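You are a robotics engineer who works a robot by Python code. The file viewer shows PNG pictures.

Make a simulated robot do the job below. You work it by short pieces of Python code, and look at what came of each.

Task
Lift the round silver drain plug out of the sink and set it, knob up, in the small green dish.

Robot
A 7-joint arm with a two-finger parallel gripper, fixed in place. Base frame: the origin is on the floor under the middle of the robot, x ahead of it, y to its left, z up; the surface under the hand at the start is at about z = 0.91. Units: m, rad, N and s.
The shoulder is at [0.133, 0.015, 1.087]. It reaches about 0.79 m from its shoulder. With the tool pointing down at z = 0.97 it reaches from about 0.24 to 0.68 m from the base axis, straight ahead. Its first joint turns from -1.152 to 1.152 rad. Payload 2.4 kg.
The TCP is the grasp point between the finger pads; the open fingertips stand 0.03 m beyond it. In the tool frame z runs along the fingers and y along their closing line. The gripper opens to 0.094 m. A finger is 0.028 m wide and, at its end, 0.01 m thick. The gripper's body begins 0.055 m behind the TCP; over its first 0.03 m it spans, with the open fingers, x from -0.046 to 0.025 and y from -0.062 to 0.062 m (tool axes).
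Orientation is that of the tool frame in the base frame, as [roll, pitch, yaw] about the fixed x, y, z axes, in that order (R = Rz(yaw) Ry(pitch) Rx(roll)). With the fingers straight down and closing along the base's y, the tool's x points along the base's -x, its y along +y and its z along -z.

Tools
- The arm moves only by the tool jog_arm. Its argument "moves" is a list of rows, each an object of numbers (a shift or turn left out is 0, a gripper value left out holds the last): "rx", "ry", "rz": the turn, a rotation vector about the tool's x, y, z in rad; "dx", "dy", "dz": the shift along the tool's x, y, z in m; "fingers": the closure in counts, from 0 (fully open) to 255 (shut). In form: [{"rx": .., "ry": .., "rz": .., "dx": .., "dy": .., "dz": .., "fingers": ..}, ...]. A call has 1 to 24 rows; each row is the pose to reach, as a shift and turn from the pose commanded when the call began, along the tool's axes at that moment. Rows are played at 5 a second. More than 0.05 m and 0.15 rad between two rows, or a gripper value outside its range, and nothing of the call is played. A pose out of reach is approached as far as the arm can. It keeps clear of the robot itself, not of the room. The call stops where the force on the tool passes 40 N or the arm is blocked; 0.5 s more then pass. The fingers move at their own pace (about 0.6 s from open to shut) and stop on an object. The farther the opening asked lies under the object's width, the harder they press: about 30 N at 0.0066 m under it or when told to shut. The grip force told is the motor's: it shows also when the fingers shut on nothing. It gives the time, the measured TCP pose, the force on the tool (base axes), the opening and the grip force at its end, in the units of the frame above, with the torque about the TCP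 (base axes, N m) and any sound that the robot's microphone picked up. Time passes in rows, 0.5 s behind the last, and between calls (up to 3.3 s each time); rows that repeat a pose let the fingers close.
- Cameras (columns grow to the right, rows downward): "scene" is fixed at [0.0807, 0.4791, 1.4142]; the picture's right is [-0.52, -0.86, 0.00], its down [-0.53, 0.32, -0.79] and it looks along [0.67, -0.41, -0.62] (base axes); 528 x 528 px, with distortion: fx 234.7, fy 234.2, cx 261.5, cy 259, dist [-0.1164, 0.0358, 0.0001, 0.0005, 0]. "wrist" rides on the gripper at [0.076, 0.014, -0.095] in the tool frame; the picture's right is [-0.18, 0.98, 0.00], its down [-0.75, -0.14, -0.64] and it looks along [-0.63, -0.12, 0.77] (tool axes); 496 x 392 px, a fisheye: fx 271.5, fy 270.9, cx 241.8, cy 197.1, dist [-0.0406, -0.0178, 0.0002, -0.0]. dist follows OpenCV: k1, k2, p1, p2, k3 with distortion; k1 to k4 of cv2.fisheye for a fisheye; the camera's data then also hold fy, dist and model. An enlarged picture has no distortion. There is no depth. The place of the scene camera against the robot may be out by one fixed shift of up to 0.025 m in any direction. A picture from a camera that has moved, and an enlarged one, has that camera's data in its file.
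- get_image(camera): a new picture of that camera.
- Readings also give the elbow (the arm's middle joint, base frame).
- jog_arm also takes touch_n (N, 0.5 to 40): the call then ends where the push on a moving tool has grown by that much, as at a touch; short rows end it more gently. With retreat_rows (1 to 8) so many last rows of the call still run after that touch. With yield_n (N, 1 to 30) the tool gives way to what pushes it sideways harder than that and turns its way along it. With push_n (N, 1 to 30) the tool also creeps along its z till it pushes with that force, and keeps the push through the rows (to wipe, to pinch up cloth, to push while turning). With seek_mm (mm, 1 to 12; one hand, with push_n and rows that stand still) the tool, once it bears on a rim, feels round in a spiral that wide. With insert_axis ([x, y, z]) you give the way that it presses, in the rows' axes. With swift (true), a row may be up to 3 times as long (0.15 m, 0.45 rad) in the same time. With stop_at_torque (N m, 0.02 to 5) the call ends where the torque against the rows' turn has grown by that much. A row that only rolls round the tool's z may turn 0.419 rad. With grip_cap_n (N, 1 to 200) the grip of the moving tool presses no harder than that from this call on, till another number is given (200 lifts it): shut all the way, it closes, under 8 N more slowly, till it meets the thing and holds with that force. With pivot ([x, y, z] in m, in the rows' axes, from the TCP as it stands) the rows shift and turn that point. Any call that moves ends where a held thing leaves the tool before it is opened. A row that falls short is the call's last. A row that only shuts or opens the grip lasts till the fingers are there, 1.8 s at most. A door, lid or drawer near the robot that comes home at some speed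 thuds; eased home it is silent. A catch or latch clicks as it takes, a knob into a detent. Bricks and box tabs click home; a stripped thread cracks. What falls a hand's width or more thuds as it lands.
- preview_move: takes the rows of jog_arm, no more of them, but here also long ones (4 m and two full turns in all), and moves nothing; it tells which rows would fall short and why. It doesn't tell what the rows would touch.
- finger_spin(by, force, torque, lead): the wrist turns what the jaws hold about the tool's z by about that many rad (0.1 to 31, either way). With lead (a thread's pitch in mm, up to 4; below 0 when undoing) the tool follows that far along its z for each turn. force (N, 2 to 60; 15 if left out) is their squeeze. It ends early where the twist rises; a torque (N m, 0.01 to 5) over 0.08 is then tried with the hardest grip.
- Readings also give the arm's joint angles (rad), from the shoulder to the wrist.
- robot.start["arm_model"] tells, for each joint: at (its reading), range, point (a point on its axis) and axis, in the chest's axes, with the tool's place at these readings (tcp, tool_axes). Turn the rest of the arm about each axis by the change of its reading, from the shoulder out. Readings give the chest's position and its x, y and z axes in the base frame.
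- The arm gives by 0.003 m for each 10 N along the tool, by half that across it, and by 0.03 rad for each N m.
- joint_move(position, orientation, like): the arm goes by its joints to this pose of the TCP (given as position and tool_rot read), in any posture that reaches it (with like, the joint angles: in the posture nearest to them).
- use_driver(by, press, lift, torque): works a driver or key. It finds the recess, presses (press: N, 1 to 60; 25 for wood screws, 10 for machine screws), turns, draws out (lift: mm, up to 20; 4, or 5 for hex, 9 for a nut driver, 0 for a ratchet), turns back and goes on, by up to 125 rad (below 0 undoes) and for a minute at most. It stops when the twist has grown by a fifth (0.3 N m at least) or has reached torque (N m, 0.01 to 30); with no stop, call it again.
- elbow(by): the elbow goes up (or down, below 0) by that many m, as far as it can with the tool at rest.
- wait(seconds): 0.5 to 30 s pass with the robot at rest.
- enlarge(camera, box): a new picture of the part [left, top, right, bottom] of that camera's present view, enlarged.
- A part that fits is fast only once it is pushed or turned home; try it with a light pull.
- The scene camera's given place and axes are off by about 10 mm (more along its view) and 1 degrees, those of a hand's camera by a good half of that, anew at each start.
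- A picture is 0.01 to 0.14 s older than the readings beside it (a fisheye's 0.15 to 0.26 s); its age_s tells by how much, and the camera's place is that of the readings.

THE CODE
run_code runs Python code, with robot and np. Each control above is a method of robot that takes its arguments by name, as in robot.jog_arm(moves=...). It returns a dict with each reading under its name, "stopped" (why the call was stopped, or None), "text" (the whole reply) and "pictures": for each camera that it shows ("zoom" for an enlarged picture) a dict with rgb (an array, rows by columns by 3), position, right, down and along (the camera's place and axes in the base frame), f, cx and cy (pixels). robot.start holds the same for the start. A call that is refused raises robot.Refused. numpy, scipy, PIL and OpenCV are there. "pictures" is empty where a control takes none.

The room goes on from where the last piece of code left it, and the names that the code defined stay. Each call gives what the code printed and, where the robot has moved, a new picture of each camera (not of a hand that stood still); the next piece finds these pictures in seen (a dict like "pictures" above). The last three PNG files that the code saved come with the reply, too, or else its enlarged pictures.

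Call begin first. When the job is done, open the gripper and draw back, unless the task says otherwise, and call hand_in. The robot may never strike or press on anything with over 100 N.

Request:
begin()

```text
The code runs in /workdir/runs/start0.
time_s: 0.0
position: [0.285, 0.2011, 1.2099]
tool_rot: [-3.141, 0.001, 3.14]
ft_force: [-0.4, 0.0, 0.5]
ft_torque: [-0.01, 0.0, 0.05]
gripper_width: 0.0937
grasp_force: 0.1
joint angles: [-0.112, -0.778, -0.192, 1.876, 0.0, 1.457, 0.89]
elbow: [0.116, -0.0068, 1.4138]
chest position: [0.0006, 0.0004, 1.1198]
chest axes: [[1.0, 0.0, 0.0], [0.0, 1.0, 0.0], [0.0, 0.0, 1.0]]
at 0 s; pictures: scene, wrist
```

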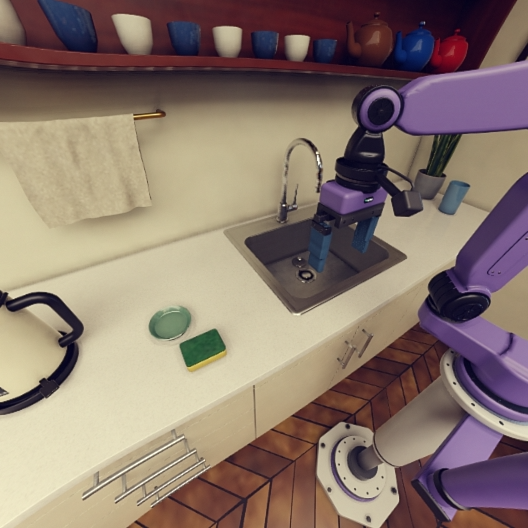

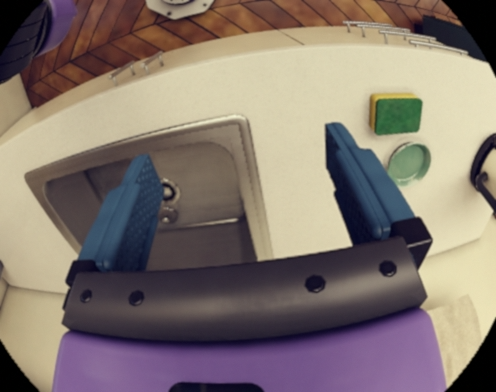

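```python
import numpy as np, cv2
from PIL import Image
print(robot.start.keys())
for k,v in robot.start.items():
    if k not in('pictures','text'): print(k,v)
for c,p in robot.start['pictures'].items():
    print(c,{k:v for k,v in p.items() if k!='rgb'})
r=robot.enlarge(camera='scene',box=[260,225,350,315]); Image.fromarray(r['pictures']['zoom']['rgb']).save('a.png');print({k:v for k,v in r['pictures']['zoom'].items() if k!='rgb'})
r=robot.enlarge(camera='wrist',box=[125,160,215,250]); Image.fromarray(r['pictures']['zoom']['rgb']).save('b.png');print({k:v for k,v in r['pictures']['zoom'].items() if k!='rgb'})
r=robot.enlarge(camera='scene',box=[135,280,235,380]); Image.fromarray(r['pictures']['zoom']['rgb']).save('c.png')
```

```text
dict_keys(['stopped', 'text', 'time_s', 'position', 'tool_rot', 'ft_force', 'ft_torque', 'gripper_width', 'grasp_force', 'joint angles', 'elbow', 'chest position', 'chest axes', 'pictures', 'arm_model'])
stopped None
time_s 0.0
position [0.285, 0.2011, 1.2099]
tool_rot [-3.141, 0.001, 3.14]
ft_force [-0.4, 0.0, 0.5]
ft_torque [-0.01, 0.0, 0.05]
gripper_width 0.0937
grasp_force 0.1
joint angles [-0.112, -0.778, -0.192, 1.876, 0.0, 1.457, 0.89]
elbow [0.116, -0.0068, 1.4138]
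chest position [0.0006, 0.0004, 1.1198]
chest axes [[1.0, 0.0, 0.0], [0.0, 1.0, 0.0], [0.0, 0.0, 1.0]]
arm_model {'at': [-0.11205, -0.77842, -0.19234, 1.8764, -0.00017, 1.4577, 0.89047], 'range': [[-1.11701, 1.11701], [-2.25147, 2.25147], [-1.46608, 2.05949], [0.03491, 2.56563], [-2.86234, 2.86234], [-2.00713, 2.00713], [-3.00197, 3.00197]], 'point': [[0.0, 0.0, -0.113], [0.1332, 0.015, -0.033], [0.1332, 0.015, 0.0], [0.1145, -0.0081, 0.2909], [0.1702, 0.0607, 0.3075], [0.2844, 0.2019, 0.2868], [0.2844, 0.2019, 0.2238]], 'axis': [[0.0, 0.0, -1.0], [0.0, 0.0, -1.0], [-0.7774, 0.629, 0.0], [-0.7774, 0.629, 0.0], [0.625, 0.7724, -0.113], [-0.7774, 0.629, -0.0001], [-0.0001, -0.0002, -1.0]], 'slides': [False, False, False, False, False, False, False], 'tcp': [0.2844, 0.2018, 0.0888], 'tool_axes': [[-1.0, 0.0, 0.0001], [0.0, 1.0, -0.0002], [-0.0001, -0.0002, -1.0]]}
scene {'position': array([0.0807, 0.4791, 1.4142]), 'right': array([-0.5178, -0.8555,  0.    ]), 'down': array([-0.5289,  0.3201, -0.7861]), 'along': array([ 0.6725, -0.407 , -0.6182]), 'f': 234.7, 'cx': 261.5, 'cy': 259.0, 'fy': 234.2, 'dist': array([-1.164e-01,  3.580e-02,  1.000e-04,  5.000e-04,  0.000e+00]), 'model': 'radial', 'age_s': 0.021}
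wrist {'position': array([0.2094, 0.2171, 1.3034]), 'right': array([1.842e-01, 9.829e-01, 2.000e-04]), 'down': array([ 0.7545, -0.1415,  0.6408]), 'along': array([ 0.6299, -0.1179, -0.7677]), 'f': 271.5, 'cx': 241.8, 'cy': 197.1, 'fy': 270.9, 'dist': array([-0.0406, -0.0178,  0.0002, -0.    ]), 'model': 'fisheye', 'age_s': 0.222}
{'position': array([0.0807, 0.4791, 1.4142]), 'right': array([-0.5178, -0.8555,  0.    ]), 'down': array([-0.5289,  0.3201, -0.7861]), 'along': array([ 0.6725, -0.407 , -0.6182]), 'f': 1345.3, 'cx': 9.1, 'cy': 198.7, 'age_s': 0.021}
{'position': array([0.2094, 0.2171, 1.3034]), 'right': array([1.842e-01, 9.829e-01, 2.000e-04]), 'down': array([ 0.7545, -0.1415,  0.6408]), 'along': array([ 0.6299, -0.1179, -0.7677]), 'f': 1334.2, 'cx': 628.0, 'cy': 204.3, 'age_s': 0.222}
at 0 s; pictures: a.png, b.png, c.png
```

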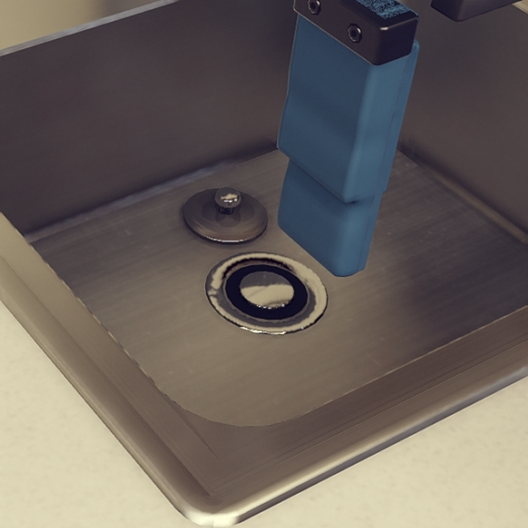

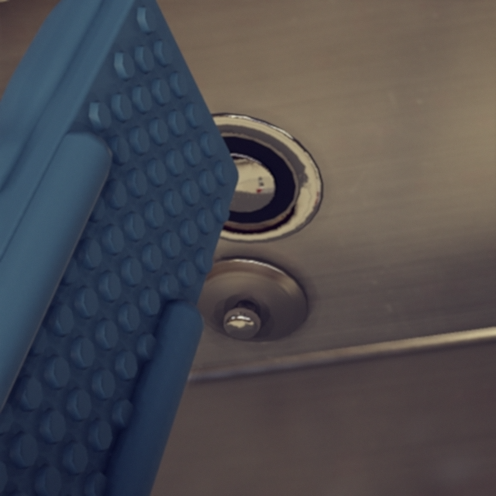

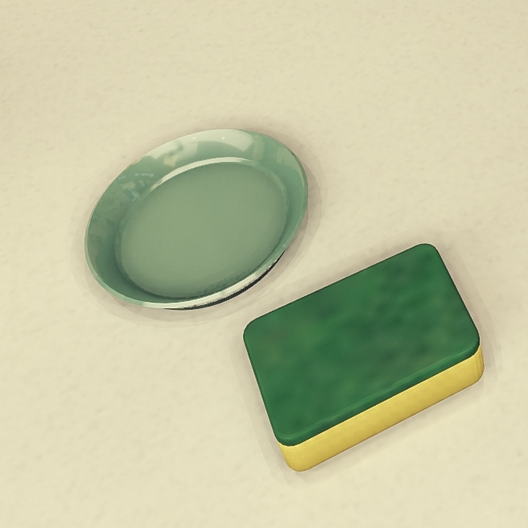

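```python
from scipy.spatial.transform import Rotation as Rot
def ray(p,u,v):
    m=p.get('model')
    K=np.array([[p['f'],0,p['cx']],[0,p.get('fy',p['f']),p['cy']],[0,0,1.]])
    pt=np.array([[[u,v]]],float)
    if m=='fisheye': x,y=cv2.fisheye.undistortPoints(pt,K,np.array(p['dist'],float))[0,0]
    elif m=='radial': x,y=cv2.undistortPointsIter(pt,K,np.array(p['dist'],float),None,None,(3,100,1e-9))[0,0]
    else: x,y=(u-p['cx'])/p['f'],(v-p['cy'])/p['f']
    d=np.array(p['right'])*x+np.array(p['down'])*y+np.array(p['along'])
    return np.array(p['position']),d/np.linalg.norm(d)
def tri(*rs):
    A=np.zeros((3,3));b=np.zeros(3)
    for o,d in rs:
        M=np.eye(3)-np.outer(d,d);A+=M;b+=M@o
    x=np.linalg.solve(A,b)
    return x.round(4),[round(float(np.linalg.norm(np.cross(x-o,d))),4) for o,d in rs]
def onz(r,z):
    o,d=r;return (o+d*(z-o[2])/d[2]).round(4)
S=robot.start['pictures']['scene'];W=robot.start['pictures']['wrist']
zs=dict(S);zs.update(f=1345.3,fy=1345.3,cx=9.1,cy=198.7,model=None)
zw=dict(W);zw.update(f=1334.2,fy=1334.2,cx=628.0,cy=204.3,model=None)
print('knob',tri(ray(zs,228,198),ray(zw,241,322)))
print('drain',tri(ray(zs,267,292),ray(zw,243,178)))
print('dish',tri(ray(S,170,322),ray(W,409,163)))
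print('sponge',tri(ray(S,203,347),ray(W,398,115)))
print('sink corner',tri(ray(S,296,314),ray(W,246,116)))
print('sink corner2',tri(ray(S,407,257),ray(W,25,175)))
for n,uv in dict(c1=(296,314),c2=(407,257),c3=(224,231),tap=(282,221),dish=(170,322)).items(): print(n,onz(ray(S,*uv),.91))
```

```text
knob (array([ 0.7077, -0.104 ,  0.7542]), [0.0013, 0.0013])
drain (array([ 0.6172, -0.0711,  0.7394]), [0.0014, 0.0014])
dish (array([0.5012, 0.4921, 0.9266]), [0.0059, 0.0059])
sponge (array([0.3898, 0.4446, 0.9355]), [0.003, 0.003])
sink corner (array([0.3718, 0.194 , 0.9137]), [0.0015, 0.0015])
sink corner2 (array([ 0.3984, -0.422 ,  0.8452]), [0.0031, 0.0031])
c1 [0.3756 0.192  0.91  ]
c2 [ 0.3631 -0.3155  0.91  ]
c3 [0.8693 0.1825 0.91  ]
tap [ 0.8144 -0.0704  0.91  ]
dish [0.5236 0.4935 0.91  ]
at 0 s; pictures: none, as the robot has not moved
```

```python
r=robot.enlarge(camera='scene',box=[220,120,420,320]); Image.fromarray(r['pictures']['zoom']['rgb']).save('a.png'); zs2=r['pictures']['zoom'];print({k:v for k,v in zs2.items() if k!='rgb'})
cur={'p':np.array(robot.start['position']),'R':Rot.from_euler('xyz',robot.start['tool_rot'])}
last=robot.start
def upd(r):
    global last
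    last=r
    cur['p']=np.array(r['position']);cur['R']=Rot.from_euler('xyz',r['tool_rot'])
def rows_to(p,R=None,step=0.03,astep=0.1,fingers=None,n=None):
    p=np.array(p,float);R0=cur['R'];R=R0 if R is None else R
    d=R0.inv().apply(p-cur['p']);rv=(R0.inv()*R).as_rotvec()
    if n is None: n=max(1,int(np.ceil(max(np.linalg.norm(d)/step,np.linalg.norm(rv)/astep))))
    rows=[]
    for i in range(1,n+1):
        s=i/n
        row=dict(dx=float(d[0]*s),dy=float(d[1]*s),dz=float(d[2]*s),rx=float(rv[0]*s),ry=float(rv[1]*s),rz=float(rv[2]*s))
        if fingers is not None: row['fingers']=fingers
        rows.append(row)
    return rows
def show(r):
    print({k:r.get(k) for k in ['stopped','position','tool_rot','ft_force','ft_torque','gripper_width','grasp_force','joint angles','elbow']})
def go(p,R=None,step=0.03,astep=0.1,fingers=None,n=None,**kw):
    r=robot.jog_arm(moves=rows_to(p,R,step,astep,fingers,n),**kw);upd(r);show(r);return r
Rdown=Rot.from_euler('xyz',[np.pi,0,np.pi])
print(robot.preview_move(moves=rows_to([0.36,0.0,1.2],Rdown))['text'])
```

```text
{'position': array([0.0807, 0.4791, 1.4142]), 'right': array([-0.5178, -0.8555,  0.    ]), 'down': array([-0.5289,  0.3201, -0.7861]), 'along': array([ 0.6725, -0.407 , -0.6182]), 'f': 574.5, 'cx': 106.8, 'cy': 369.6, 'age_s': 0.021}
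every row is in reach
at 0 s; pictures: scene, wrist, a.png
```

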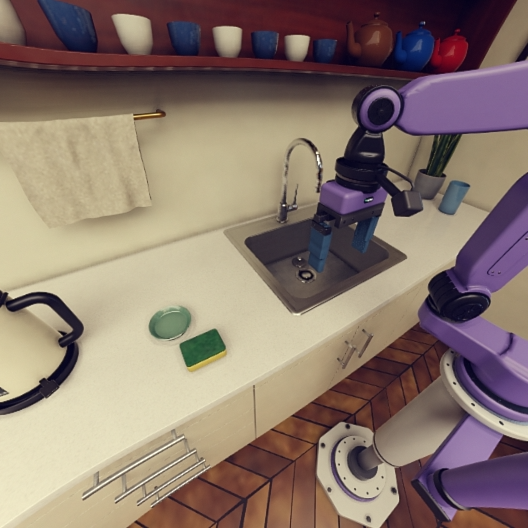

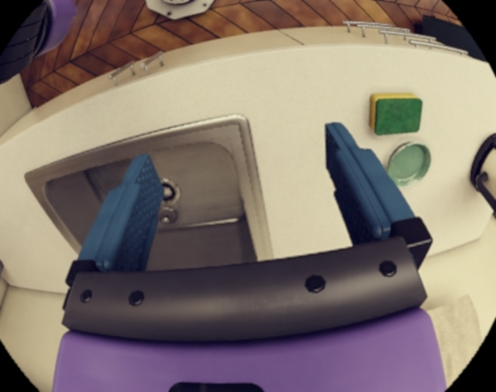

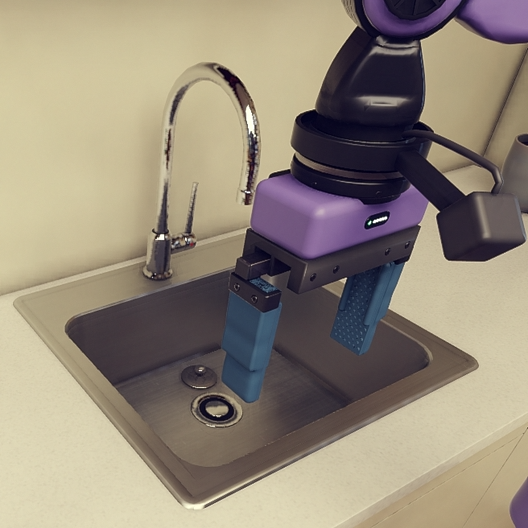

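```python
for n,uv in dict(base=(157,274),top=(205,66),spout=(244,201),front=(253,140)).items():
    o,d=ray(zs2,*uv)
    print(n,[(o+d*(y-o[1])/d[1]).round(3) for y in (-0.05,-0.08)])
def Rt(tilt,yaw=0.):  # fingers lean forward by tilt, heading yaw
    return Rot.from_euler('z',yaw)*Rot.from_euler('y',-tilt)*Rdown
print(Rt(0.3).apply([0,0,1]))
rows=rows_to([0.42,-0.02,1.15],Rt(0.35))
print(robot.preview_move(moves=rows)['text'])
r=go([0.42,-0.02,1.15],Rt(0.35))
```

```text
base [array([ 0.788, -0.05 ,  0.932]), array([ 0.828, -0.08 ,  0.905])]
top [array([ 0.713, -0.05 ,  1.266]), array([ 0.749, -0.08 ,  1.257])]
spout [array([ 0.609, -0.05 ,  1.123]), array([ 0.639, -0.08 ,  1.107])]
front [array([ 0.609, -0.05 ,  1.2  ]), array([ 0.639, -0.08 ,  1.188])]
[ 2.95520207e-01  1.22464680e-16 -9.55336489e-01]
every row is in reach
{'stopped': None, 'position': [0.4212, -0.02, 1.1485], 'tool_rot': [-3.141, 0.345, -3.139], 'ft_force': [-1.4, -0.7, -0.8], 'ft_torque': [0.02, -0.03, -0.02], 'gripper_width': 0.0937, 'grasp_force': 0.0, 'joint angles': [0.452, -0.614, -0.168, 2.124, -0.073, 0.845, 0.201], 'elbow': [0.1003, -0.0592, 1.412]}
at 2 s; pictures: scene, wrist
```

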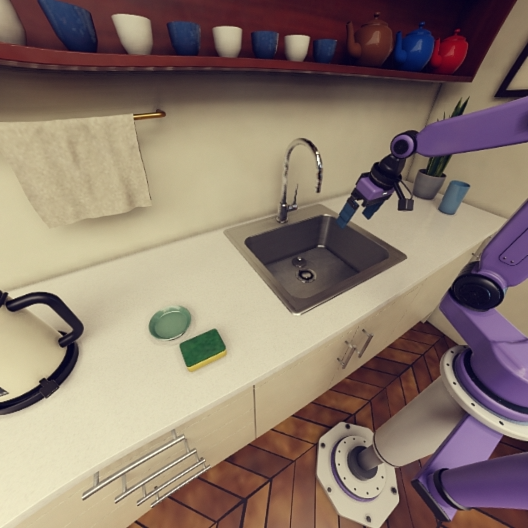

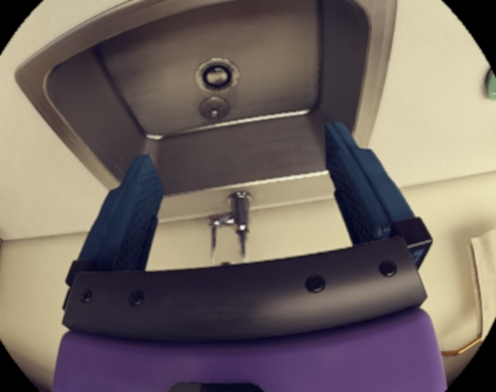

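```python
W2=seen['wrist'];S2=seen['scene']
def zoom(cam,box,fn):
    r=robot.enlarge(camera=cam,box=box);z=r['pictures']['zoom'];Image.fromarray(z['rgb']).save(fn);return z
zw2=zoom('wrist',[175,50,255,130],'a.png')
zw2b=zoom('wrist',[180,170,290,280],'b.png')
zs3=zoom('scene',[260,130,440,310],'c.png')
```

```text
at 2 s; pictures: a.png, b.png, c.png
```

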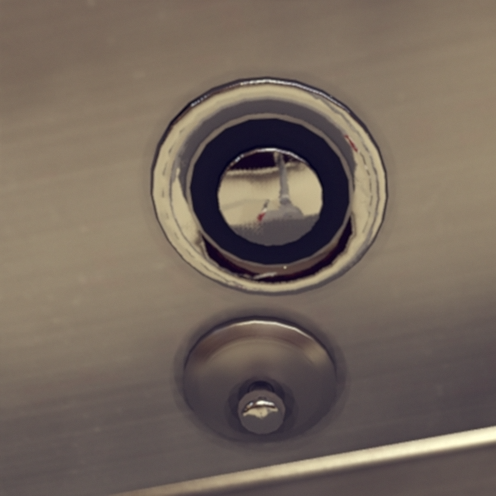

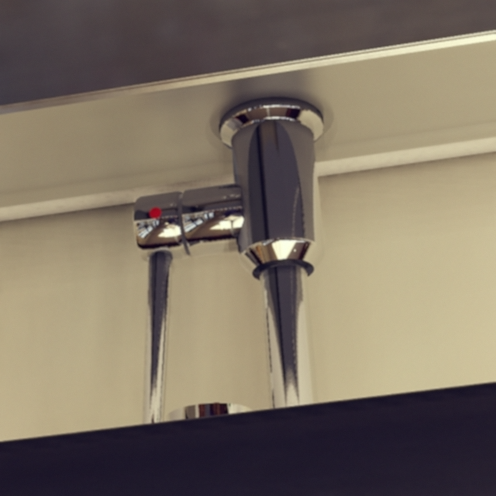

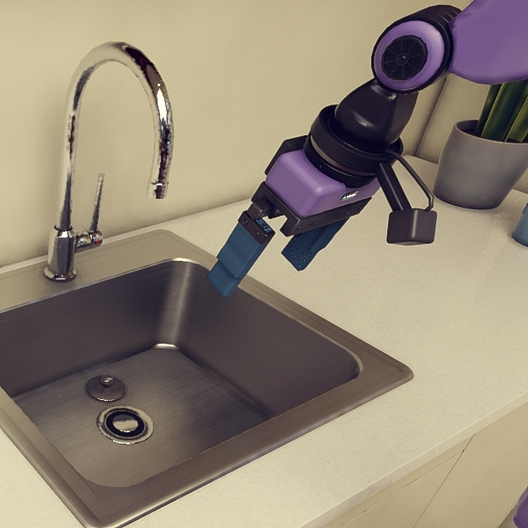

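```python
print('knob',tri(ray(zs,228,200),ray(zw,241,322),ray(zw2,261,412)), tri(ray(zw,241,322),ray(zw2,261,412)),tri(ray(zs,228,200),ray(zw2,261,412)))
print('drain',tri(ray(zs,267,292),ray(zw,243,178),ray(zw2,270,187)))
print('tap base',tri(ray(zs3,60,272),ray(zw2b,271,125)))
print('spout',tri(ray(zs3,157,196),ray(zw2b,208,412)))
print('lever root',tri(ray(zs3,92,238),ray(zw2b,158,220)))
print('corner far right top',tri(ray(S,407,257),ray(W2,15,72),ray(W,25,175)))
print('floor far right corner',tri(ray(zs3,163,346),ray(W2,152,137)))
for z in (0.74,0.75):
    print(z,'plug edges',[onz(ray(zw2,*uv),z) for uv in [(183,375),(337,375),(260,318)]])
    print(z,'drain edges',[onz(ray(zw2,*uv),z) for uv in [(151,190),(388,190),(268,77),(270,294)]])
    print(z,'floor back',[onz(ray(zw2,*uv),z) for uv in [(200,487),(480,440)]], onz(ray(W2,315,110),z))
print('rim back',[onz(ray(zw2b,*uv),.915) for uv in [(10,108),(480,38)]])
print('rim front',[onz(ray(zs3,*uv),.915) for uv in [(130,486),(340,390),(362,368),(178,260),(10,400)]])
```

```text
knob (array([ 0.712 , -0.1067,  0.7502]), [0.0006, 0.0018, 0.0024]) (array([ 0.7127, -0.1068,  0.7499]), [0.0021, 0.0021]) (array([ 0.7127, -0.1067,  0.7508]), [0.0015, 0.0015])
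drain (array([ 0.6248, -0.078 ,  0.7294]), [0.0017, 0.0021, 0.0007])
tap base (array([ 0.8242, -0.0779,  0.9126]), [0.0, 0.0])
spout (array([ 0.6268, -0.0715,  1.1141]), [0.003, 0.003])
lever root (array([ 0.8228, -0.1375,  0.9585]), [0.0002, 0.0002])
corner far right top (array([ 0.3779, -0.362 ,  0.8857]), [0.0045, 0.0019, 0.0043])
floor far right corner (array([ 0.77  , -0.2916,  0.7203]), [0.0007, 0.0007])
0.74 plug edges [array([ 0.6961, -0.137 ,  0.74  ]), array([ 0.7113, -0.0709,  0.74  ]), array([ 0.6749, -0.0964,  0.74  ])]
0.74 drain edges [array([ 0.6097, -0.1217,  0.74  ]), array([ 0.629 , -0.0329,  0.74  ]), array([ 0.5772, -0.067 ,  0.74  ]), array([ 0.6644, -0.0892,  0.74  ])]
0.74 floor back [array([ 0.7621, -0.1499,  0.74  ]), array([ 0.7638, -0.013 ,  0.74  ])] [0.7575 0.1255 0.74  ]
0.75 plug edges [array([ 0.6881, -0.1342,  0.75  ]), array([ 0.703 , -0.0695,  0.75  ]), array([ 0.6673, -0.0944,  0.75  ])]
0.75 drain edges [array([ 0.6035, -0.1193,  0.75  ]), array([ 0.6224, -0.0323,  0.75  ]), array([ 0.5717, -0.0657,  0.75  ]), array([ 0.657 , -0.0874,  0.75  ])]
0.75 floor back [array([ 0.7527, -0.1468,  0.75  ]), array([ 0.7543, -0.0129,  0.75  ])] [0.7481 0.1228 0.75  ]
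rim back [array([ 0.7691, -0.1959,  0.915 ]), array([0.769 , 0.0295, 0.915 ])]
rim front [array([0.4011, 0.1304, 0.915 ]), array([ 0.3892, -0.1988,  0.915 ]), array([ 0.4035, -0.2633,  0.915 ]), array([ 0.7521, -0.2691,  0.915 ]), array([0.5864, 0.1646, 0.915 ])]
at 2 s; pictures: none, as the robot has not moved
```

```python
print(robot.preview_move(moves=[rows_to(p,Rt(0.3),n=1)[0] for p in ([0.53,-0.09,0.96],[0.60,-0.1,0.86],[0.66,-0.105,0.81],[0.705,-0.107,0.765])])['text'])
r=go([0.53,-0.09,0.96],Rt(0.3),step=0.025)
```

```text
every row is in reach
{'stopped': None, 'position': [0.5301, -0.0895, 0.9604], 'tool_rot': [-3.14, 0.308, -3.141], 'ft_force': [-0.7, -0.2, 0.0], 'ft_torque': [0.0, 0.0, -0.01], 'gripper_width': 0.0937, 'grasp_force': 0.1, 'joint angles': [0.56, -0.511, 0.569, 1.95, 0.044, 0.318, -0.087], 'elbow': [0.2932, -0.0801, 1.3523]}
at 5 s; pictures: scene, wrist
```

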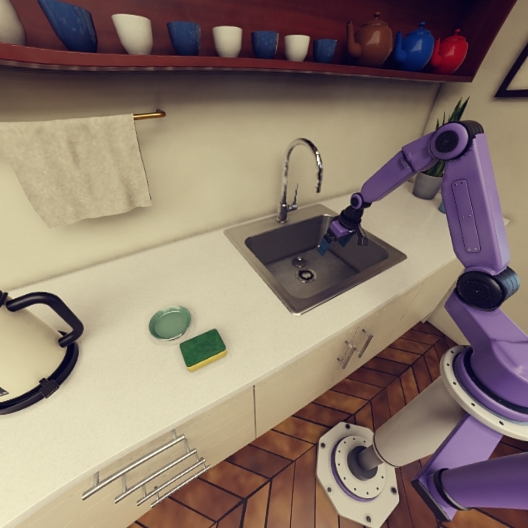

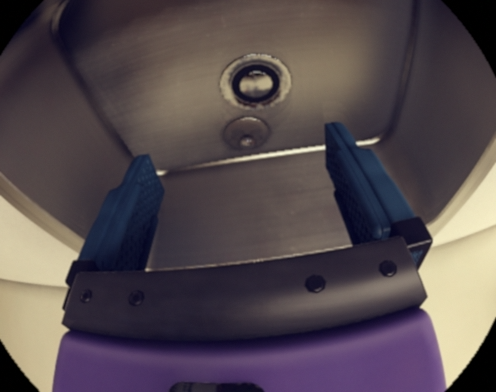

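```python
W3=seen['wrist']
zw3=zoom('wrist',[212,98,282,168],'a.png')
AM=robot.start['arm_model']
def fk(q):
    pts=[np.array(p) for p in AM['point']]+[np.array(AM['tcp'])];ax=[np.array(a) for a in AM['axis']]
    for i in range(7):
        R=Rot.from_rotvec(ax[i]/np.linalg.norm(ax[i])*(q[i]-AM['at'][i]))
        for j in range(i+1,8):
            pts[j]=pts[i]+R.apply(pts[j]-pts[i])
            if j<7: ax[j]=R.apply(ax[j])
    return np.array(pts)+np.array(robot.start['chest position'])
def segd(p,a,b):
    t=np.clip((p-a)@(b-a)/((b-a)@(b-a)),0,1);return np.linalg.norm(p-a-t*(b-a))
def clear():
    P=fk(last['joint angles']);sp=np.array([0.627,-0.075,1.11])
    print('wrist',P[5].round(3),'spout to forearm axis',round(segd(sp,P[4],P[5]),3),'to hand axis',round(segd(sp,P[5],P[7]),3))
clear()
r=go([0.59,-0.1,0.86],Rt(0.3),step=0.02);clear()
```

```text
wrist [ 0.471 -0.088  1.148] spout to forearm axis 0.161 to hand axis 0.138
{'stopped': None, 'position': [0.5886, -0.0997, 0.8613], 'tool_rot': [3.139, 0.3, 3.142], 'ft_force': [-0.1, 0.5, 0.6], 'ft_torque': [0.0, -0.01, 0.01], 'gripper_width': 0.0937, 'grasp_force': 0.0, 'joint angles': [0.538, -0.461, 0.958, 1.639, 0.105, 0.246, -0.175], 'elbow': [0.3666, -0.0879, 1.2654]}
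wrist [ 0.53  -0.1    1.049] spout to forearm axis 0.117 to hand axis 0.117
at 6 s; pictures: scene, wrist, a.png
```

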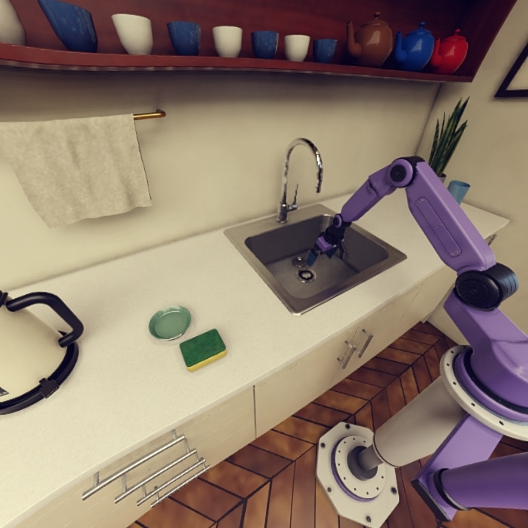

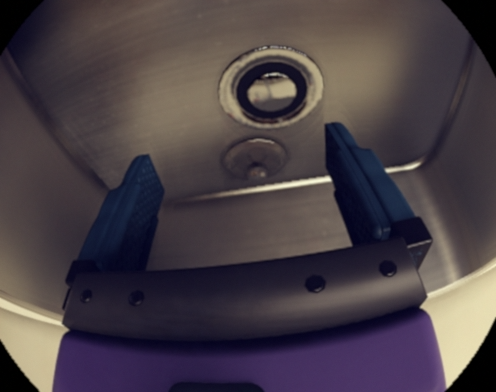

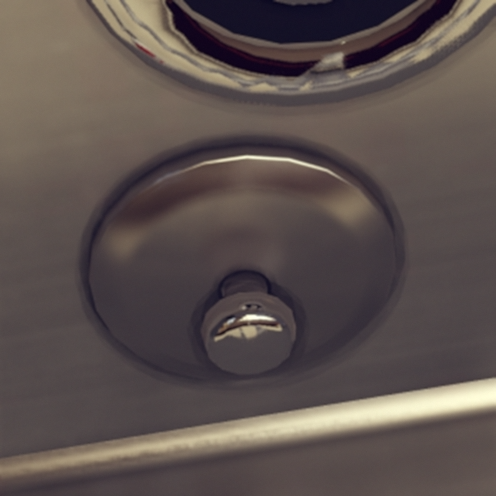

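```python
W4=seen['wrist']
zw4=zoom('wrist',[215,120,295,200],'a.png')
r=go([0.665,-0.105,0.815],Rt(0.3),step=0.015,touch_n=8);clear()
zw5=zoom('wrist',[195,110,315,230],'b.png')
zs5=zoom('scene',[270,170,370,290],'c.png')
```

```text
{'stopped': None, 'position': [0.6651, -0.1042, 0.8141], 'tool_rot': [3.14, 0.298, -3.14], 'ft_force': [0.4, -0.5, 0.4], 'ft_torque': [0.0, 0.0, 0.01], 'gripper_width': 0.0937, 'grasp_force': 0.0, 'joint angles': [0.429, -0.33, 1.267, 1.129, 0.075, 0.449, -0.164], 'elbow': [0.4059, -0.0844, 1.1851]}
wrist [ 0.608 -0.103  1.002] spout to forearm axis 0.09 to hand axis 0.113
at 10 s; pictures: scene, wrist, a.png, b.png, c.png
```

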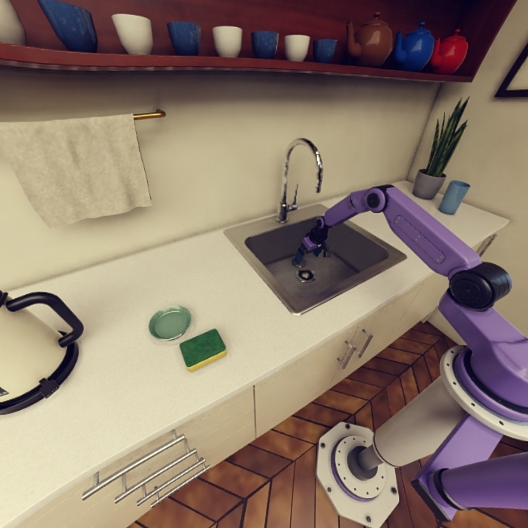

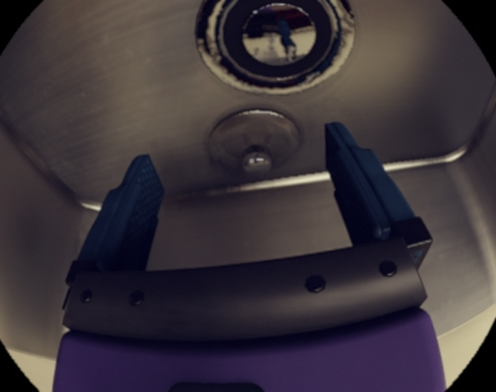

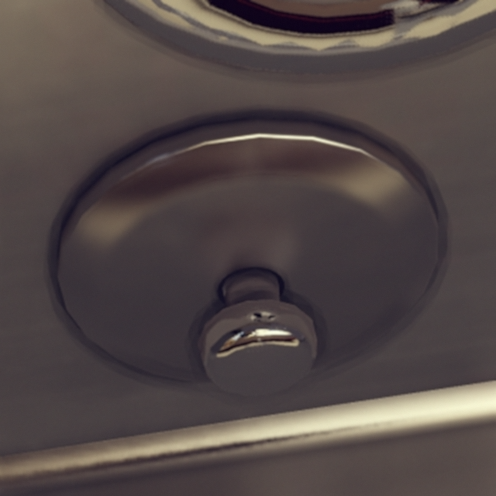

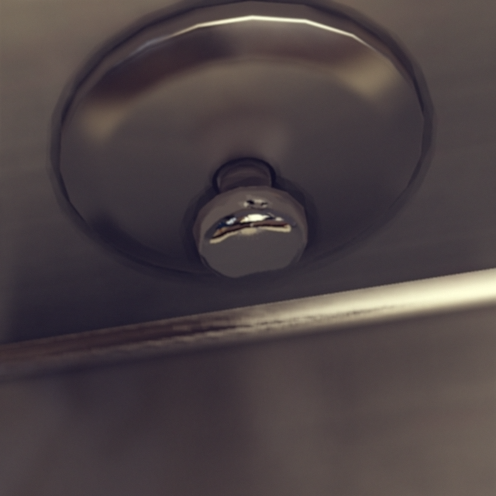

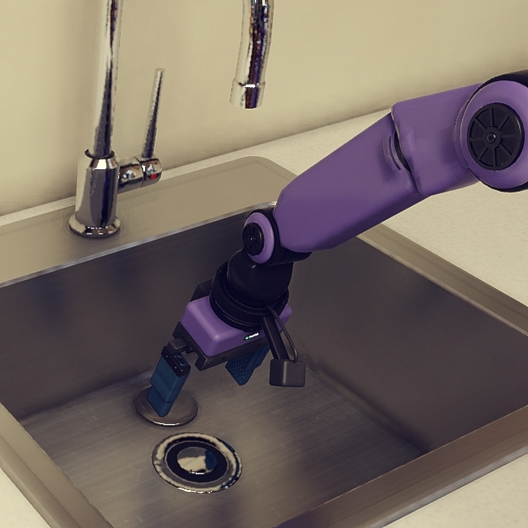

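```python
W5=seen['wrist']
rs=[ray(zw,241,322),ray(zw2,261,412),ray(zw3,249,334),ray(zw4,260,348),ray(zw5,251,232)]
print(tri(*rs),tri(*rs[1:]),tri(*rs[2:]))
print('stem foot',tri(ray(zw3,245,290),ray(zw4,252,290),ray(zw5,245,180)))
# diameters -> range
for z,a,b,A,B in [(zw2,(238,412),(285,412),(183,375),(337,375)),(zw3,(202,334),(296,334),(89,270),(398,255)),(zw4,(203,350),(317,346),(58,268),(439,240)),(zw5,(194,236),(307,229),(60,165),(424,128))]:
    f=lambda a,b:np.arccos(ray(z,*a)[1]@ray(z,*b)[1])
    D=np.linalg.norm(z['position']-tri(*rs)[0]);print(D,f(a,b)*D,f(A,B)*D, 1/f(a,b))
def proj(p,X):
    v=np.array(X)-p['position'];c=np.array([v@p['right'],v@p['down'],v@p['along']])
    if p.get('model')=='fisheye':
        K=np.array([[p['f'],0,p['cx']],[0,p['fy'],p['cy']],[0,0,1.]])
        return cv2.fisheye.projectPoints(c.reshape(1,1,3),np.zeros(3),np.zeros(3),K,np.array(p['dist'],float))[0][0,0]
    return np.array([p['cx']+p['f']*c[0]/c[2],p['cy']+p['f']*c[1]/c[2]])
def T(x): return cur['p']+cur['R'].apply(x)
z=zoom('wrist',[100,80,400,300],'a.png')
im=z['rgb'].copy();im=np.clip(im.astype(float)*1.8,0,255).astype(np.uint8)
for sx in(-.014,.014):
    for sy in(-.047,.047,-.057,.057):
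        for sz in(0.03,0.0):
            u=proj(z,T([sx,sy,sz]));cv2.circle(im,tuple(int(round(a)) for a in u),2,(255,0,0) if sz else (0,255,0),-1)
Image.fromarray(im).resize((im.shape[1]*2,im.shape[0]*2),Image.LANCZOS).save('a.png')
```

```text
(array([ 0.697 , -0.0983,  0.768 ]), [0.003, 0.0047, 0.0004, 0.0014, 0.0023]) (array([ 0.6922, -0.0981,  0.7734]), [0.004, 0.0008, 0.0023, 0.002]) (array([ 0.6941, -0.0972,  0.7707]), [0.0012, 0.001, 0.0015])
stem foot (array([ 0.6951, -0.0973,  0.7578]), [0.0013, 0.0011, 0.002])
0.5907444879133448 0.019980856871361734 0.06485876678812956 29.565523226386254
0.3720478732636433 0.01943362905686996 0.06327022326387574 19.144539199286665
0.2645154437835341 0.01863054246464767 0.06177098262674018 14.197946425095488
0.17368123099517688 0.018439703486074207 0.058333456912787886 9.418873309234185
at 10 s; pictures: a.png
```

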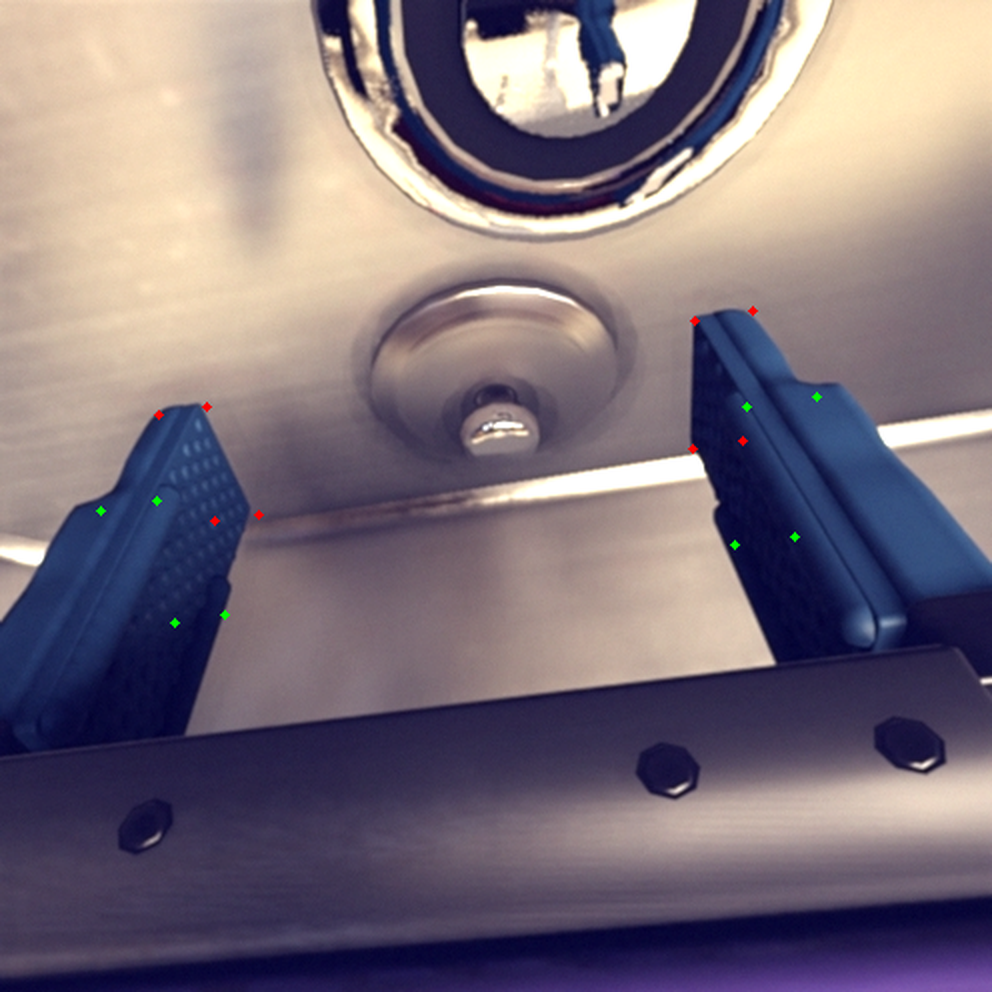

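```python
def zoom_at(X,half,fn,cam='wrist',p=None):
    p=p or last['pictures'].get(cam) or seen[cam]
    u=proj(p,X);b=[int(u[0]-half),int(u[1]-half),int(u[0]+half),int(u[1]+half)]
    r=robot.enlarge(camera=cam,box=b);z=r['pictures']['zoom']
    Image.fromarray(np.clip(z['rgb']*1.5,0,255).astype(np.uint8)).save(fn);return z
K0=np.array([0.711,-0.102,0.750])
r=go([0.66,-0.155,0.81],Rt(0.3),step=0.015,touch_n=8);clear()
upd(robot.wait(seconds=0.5));p=robot.get_image(camera='wrist')['pictures']['wrist']
za=zoom_at(K0,55,'a.png',p=p)
r=go([0.66,-0.05,0.81],Rt(0.3),step=0.015,touch_n=8);clear()
upd(robot.wait(seconds=0.5));p=robot.get_image(camera='wrist')['pictures']['wrist']
zb=zoom_at(K0,55,'b.png',p=p)
```

```text
{'stopped': None, 'position': [0.6587, -0.1539, 0.8082], 'tool_rot': [3.139, 0.3, 3.135], 'ft_force': [0.9, -0.7, 0.7], 'ft_torque': [0.0, 0.01, -0.03], 'gripper_width': 0.0937, 'grasp_force': 0.0, 'joint angles': [0.492, -0.304, 1.293, 1.091, 0.124, 0.466, -0.283], 'elbow': [0.4006, -0.1153, 1.1751]}
wrist [ 0.601 -0.155  0.997] spout to forearm axis 0.119 to hand axis 0.141
{'stopped': None, 'position': [0.6604, -0.0505, 0.811], 'tool_rot': [-3.138, 0.297, -3.141], 'ft_force': [-0.4, 0.6, 0.7], 'ft_torque': [-0.04, 0.0, -0.02], 'gripper_width': 0.0937, 'grasp_force': 0.1, 'joint angles': [0.393, -0.396, 1.246, 1.192, -0.012, 0.407, 0.012], 'elbow': [0.4097, -0.0501, 1.1871]}
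wrist [ 0.603 -0.049  1.   ] spout to forearm axis 0.093 to hand axis 0.116
at 19 s; pictures: scene, wrist, a.png, b.png
```

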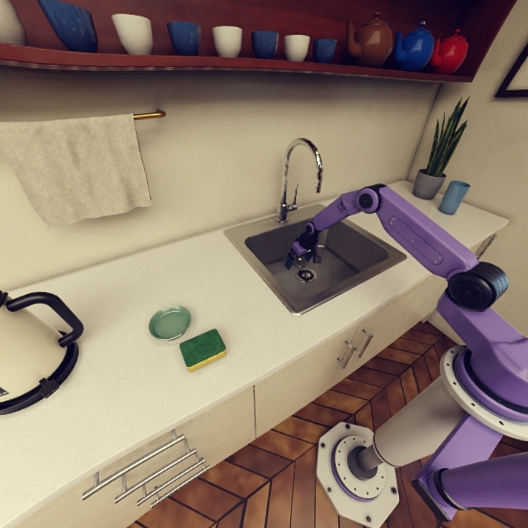

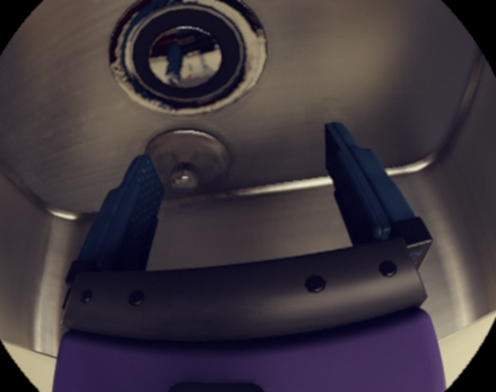

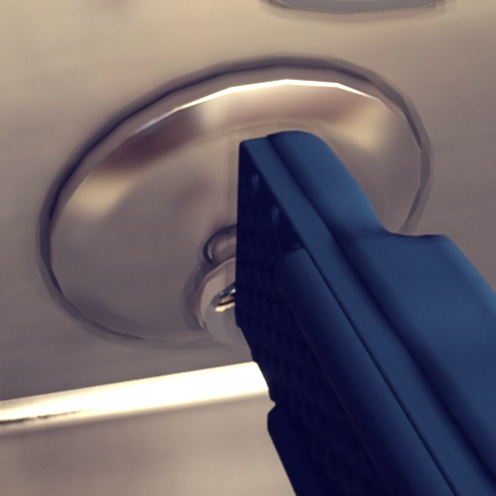

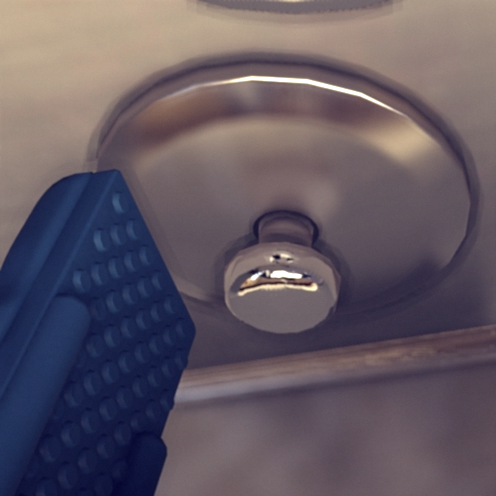

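```python
from scipy.optimize import least_squares
print('knob',tri(ray(zw5,251,232),ray(zb,281,288)),tri(ray(za,254,303),ray(zw5,251,232),ray(zb,281,288)))
print('stem foot',tri(ray(zw5,245,180),ray(zb,286,233),ray(za,234,248)))
def fitc(obs,x0):
    def res(x):
        out=[]
        for p,uvs in obs:
            for uv in uvs:
                o,d=ray(p,*uv);q=o+d*(x[2]-o[2])/d[2];out.append(np.hypot(*(q[:2]-x[:2]))-x[3])
        return out
    s=least_squares(res,x0);return s.x.round(4),np.round(s.fun,4)
obs=[(za,[(50,235),(62,288),(110,325),(100,150),(180,95),(280,66),(380,88),(420,150),(415,205)]),
(zb,[(98,165),(130,112),(200,74),(280,62),(380,87),(450,150),(470,205),(450,262),(400,296)]),
(zw5,[(60,165),(80,95),(150,28),(250,2),(350,24),(410,80),(424,128),(405,185),(350,235),(100,232)])]
print(fitc(obs,[.71,-.1,.735,.033]))
obs=[(zb,[(224,290),(240,320),(280,333),(320,320),(339,285)]),(zw5,[(194,236),(212,268),(250,277),(290,263),(307,229)]),(za,[(201,300),(210,330),(230,345)])]
print(fitc(obs,[.71,-.1,.755,.01]))
```

```text
knob (array([ 0.7045, -0.0969,  0.7628]), [0.0006, 0.0006]) (array([ 0.7075, -0.0977,  0.7606]), [0.0006, 0.0008, 0.0008])
stem foot (array([ 0.7084, -0.098 ,  0.747 ]), [0.0011, 0.0007, 0.0005])
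(array([ 0.7079, -0.0976,  0.7411,  0.0341]), array([ 0.0006,  0.0004,  0.0003,  0.0002,  0.0006,  0.0013,  0.0005,
       -0.0004,  0.0003,  0.0003,  0.0001,  0.0006,  0.0015,  0.0011,
       -0.0009, -0.0009, -0.0004, -0.0005, -0.0008, -0.0021, -0.0012,
       -0.0008, -0.001 , -0.0008,  0.0002,  0.0008,  0.001 ,  0.0003]))
(array([ 0.7072, -0.0976,  0.7624,  0.0104]), array([-0.0002,  0.0001,  0.0003, -0.0018,  0.0003, -0.0009, -0.0002,
        0.0009,  0.0006, -0.0001,  0.0011, -0.0008,  0.0006]))
at 19 s; pictures: none, as the robot has not moved
```

```python
K=np.array([0.7075,-0.0977,0.761])
R=Rt(0.3);zt=R.apply([0,0,1])
G=K-zt*0.0225
print(G)
r=go(G+[-0.006,0,0.028],R,step=0.012,fingers=155,touch_n=6);clear()
upd(robot.wait(seconds=0.5));show(last);p=robot.get_image(camera='wrist')['pictures']['wrist']
zc=zoom_at(K,75,'a.png',p=p)
print(cur['R'].inv().apply(K-cur['p']))
z=zoom('scene',[270,220,340,290],'b.png')
```

```text
[ 0.7008508  -0.0977      0.78249507]
{'stopped': None, 'position': [0.6963, -0.0986, 0.8092], 'tool_rot': [3.137, 0.299, -3.14], 'ft_force': [-0.5, 0.3, 0.0], 'ft_torque': [0.01, -0.01, 0.0], 'gripper_width': 0.0371, 'grasp_force': 0.1, 'joint angles': [0.389, -0.293, 1.384, 0.873, 0.059, 0.588, -0.141], 'elbow': [0.4146, -0.0786, 1.1489]}
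wrist [ 0.638 -0.1    0.998] spout to forearm axis 0.082 to hand axis 0.115
{'stopped': None, 'position': [0.6961, -0.0987, 0.8089], 'tool_rot': [3.137, 0.299, -3.14], 'ft_force': [0.3, 0.9, -0.7], 'ft_torque': [-0.01, -0.02, -0.02], 'gripper_width': 0.0371, 'grasp_force': 0.0, 'joint angles': [0.389, -0.293, 1.384, 0.873, 0.059, 0.588, -0.141], 'elbow': [0.4146, -0.0786, 1.1489]}
[0.00321394 0.00075618 0.04913724]
at 22 s; pictures: scene, wrist, a.png, b.png
```

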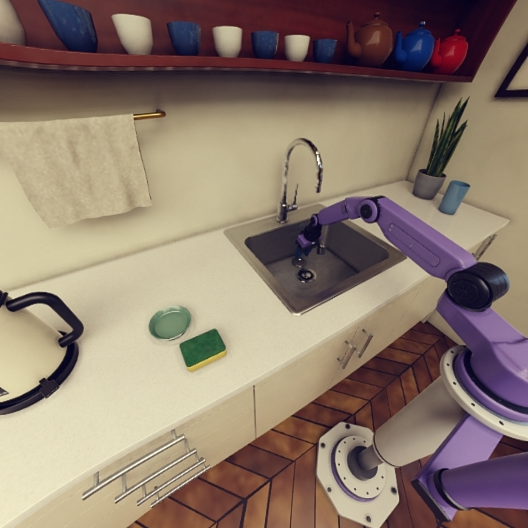

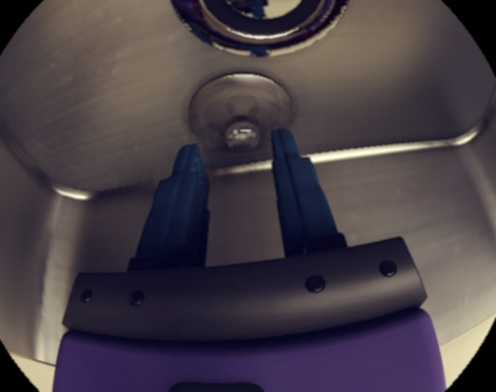

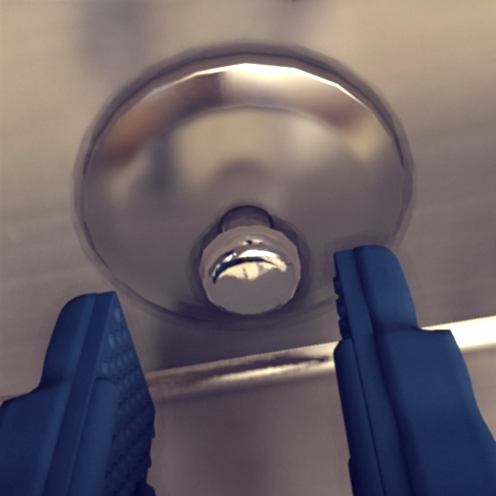

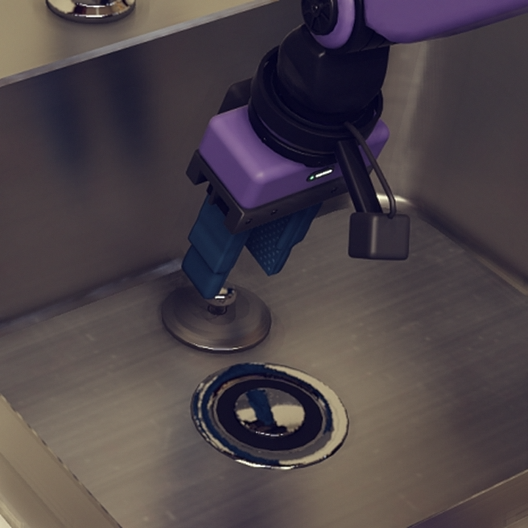

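```python
print(tri(ray(za,254,303),ray(zw5,251,232),ray(zb,281,288),ray(zc,250,270)), proj(zc,K))
r=go(G+[0,0.0003,-0.001],R,step=0.004,touch_n=3);clear()
upd(robot.wait(seconds=0.5));show(last);p=robot.get_image(camera='wrist')['pictures']['wrist']
zd=zoom_at(K,75,'a.png',p=p)
print(cur['R'].inv().apply(K-cur['p']))
z=zoom('scene',[275,235,325,285],'b.png')
```

```text
(array([ 0.7074, -0.0976,  0.7606]), [0.0007, 0.0008, 0.0008, 0.0004]) [248.47835437 273.11467208]
{'stopped': None, 'position': [0.6997, -0.0979, 0.7825], 'tool_rot': [3.137, 0.299, -3.142], 'ft_force': [-0.8, -0.5, 0.4], 'ft_torque': [-0.01, 0.02, 0.01], 'gripper_width': 0.0371, 'grasp_force': 0.0, 'joint angles': [0.36, -0.26, 1.484, 0.761, 0.059, 0.6, -0.145], 'elbow': [0.4185, -0.0753, 1.1195]}
wrist [ 0.642 -0.099  0.972] spout to forearm axis 0.1 to hand axis 0.141
{'stopped': None, 'position': [0.6996, -0.0977, 0.7825], 'tool_rot': [3.137, 0.299, -3.14], 'ft_force': [-0.1, 0.1, -0.3], 'ft_torque': [0.0, 0.02, -0.02], 'gripper_width': 0.0371, 'grasp_force': 0.1, 'joint angles': [0.36, -0.26, 1.482, 0.763, 0.059, 0.599, -0.145], 'elbow': [0.4185, -0.0753, 1.1195]}
[-0.00121634 -0.00011763  0.02287284]
at 24 s; pictures: scene, wrist, a.png, b.png
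```

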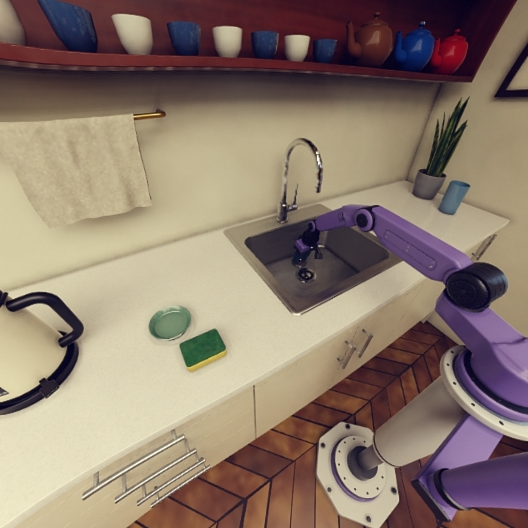

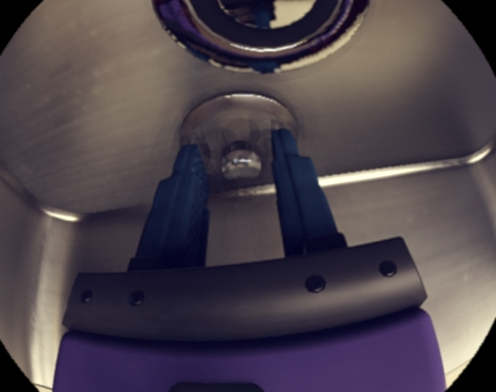

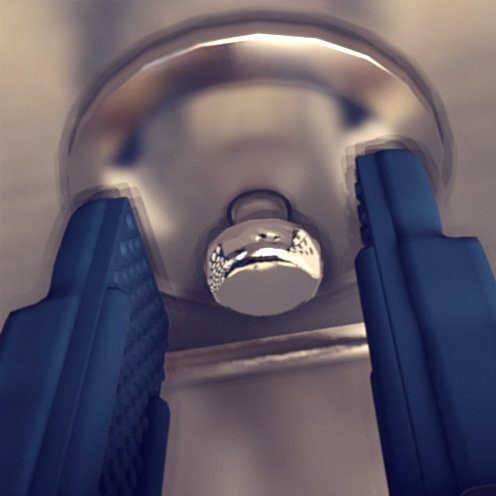

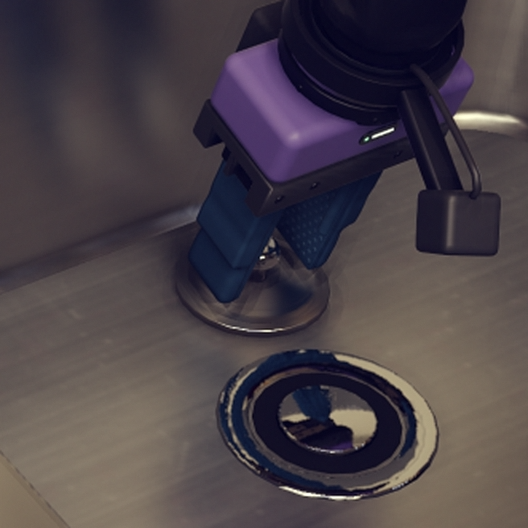

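```python
r=robot.jog_arm(moves=[dict(zip(('dx','dy','dz'),map(float,cur['R'].inv().apply([0.001,0.0004,-0.0015]))))]*2,touch_n=3);upd(r);show(r)
r=robot.jog_arm(moves=[dict(fingers=255)]*8,grip_cap_n=22);upd(r);show(r)
upd(robot.wait(seconds=0.6));show(last);p=robot.get_image(camera='wrist')['pictures']['wrist']
ze=zoom_at(K,75,'a.png',p=p)
Pg=cur['p'].copy();Rg=cur['R']
```

```text
{'stopped': None, 'position': [0.7001, -0.0985, 0.7826], 'tool_rot': [3.137, 0.299, -3.14], 'ft_force': [0.7, 0.0, -0.4], 'ft_torque': [0.0, 0.04, 0.02], 'gripper_width': 0.0371, 'grasp_force': 0.2, 'joint angles': [0.358, -0.258, 1.485, 0.759, 0.059, 0.599, -0.145], 'elbow': [0.4154, -0.0772, 1.1176]}
{'stopped': None, 'position': [0.7016, -0.0977, 0.7806], 'tool_rot': [-3.134, 0.301, -3.139], 'ft_force': [0.4, 0.0, 0.7], 'ft_torque': [0.0, -0.02, -0.02], 'gripper_width': 0.0196, 'grasp_force': 19.8, 'joint angles': [0.353, -0.257, 1.485, 0.761, 0.04, 0.593, -0.129], 'elbow': [0.4155, -0.0776, 1.1185]}
{'stopped': None, 'position': [0.7016, -0.0977, 0.7806], 'tool_rot': [-3.134, 0.301, -3.139], 'ft_force': [-0.8, 0.0, 0.4], 'ft_torque': [-0.02, 0.02, -0.03], 'gripper_width': 0.0196, 'grasp_force': 19.9, 'joint angles': [0.353, -0.257, 1.485, 0.761, 0.04, 0.593, -0.129], 'elbow': [0.4155, -0.0776, 1.1185]}
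at 28 s; pictures: scene, wrist, a.png
```

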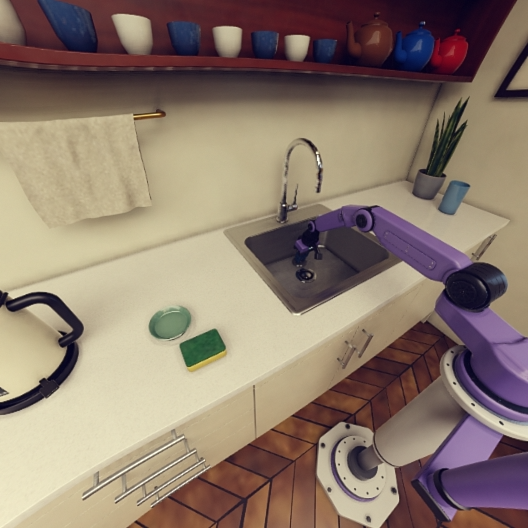

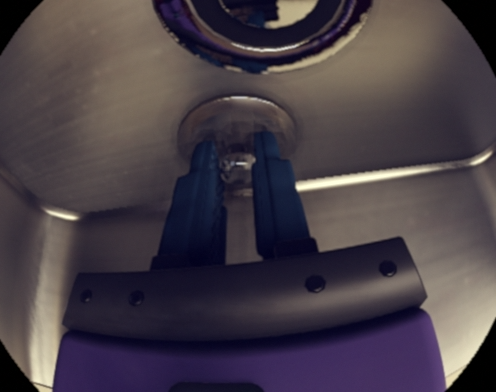

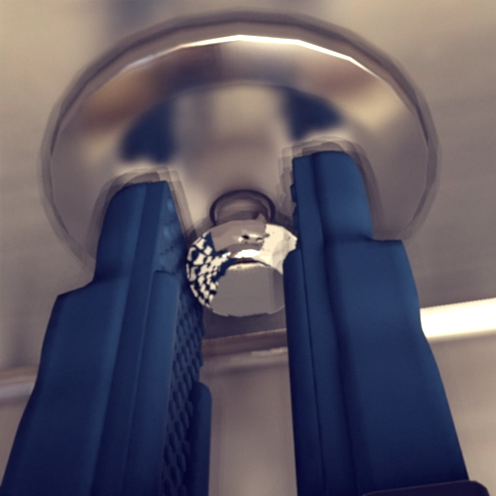

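```python
Kt=Rg.inv().apply(K-Pg);print(Kt)
ub=proj(p,K);box=[int(ub[0]-75),int(ub[1]-75),int(ub[0]+75),int(ub[1]+75)]
r=go(Pg+[-0.008,0,0.025],R,step=0.005);clear()
upd(robot.wait(seconds=1));show(last)
z=zoom('wrist',box,'a.png');Image.fromarray(np.clip(z['rgb']*1.5,0,255).astype(np.uint8)).save('a.png')
z=zoom('scene',[275,230,330,285],'b.png')
```

```text
[0.0001762  0.00014011 0.02046752]
{'stopped': None, 'position': [0.6928, -0.0979, 0.8059], 'tool_rot': [3.135, 0.299, -3.141], 'ft_force': [1.2, -0.2, -0.3], 'ft_torque': [0.02, -0.01, -0.01], 'gripper_width': 0.0196, 'grasp_force': 20.1, 'joint angles': [0.387, -0.293, 1.379, 0.897, 0.061, 0.571, -0.143], 'elbow': [0.4136, -0.0773, 1.1491]}
wrist [ 0.635 -0.098  0.995] spout to forearm axis 0.084 to hand axis 0.117
{'stopped': None, 'position': [0.693, -0.0983, 0.8061], 'tool_rot': [3.135, 0.301, -3.141], 'ft_force': [0.6, 0.5, -0.4], 'ft_torque': [0.02, 0.02, -0.02], 'gripper_width': 0.0196, 'grasp_force': 19.9, 'joint angles': [0.387, -0.291, 1.379, 0.895, 0.061, 0.571, -0.143], 'elbow': [0.4137, -0.0768, 1.149]}
at 31 s; pictures: scene, wrist, a.png, b.png
```

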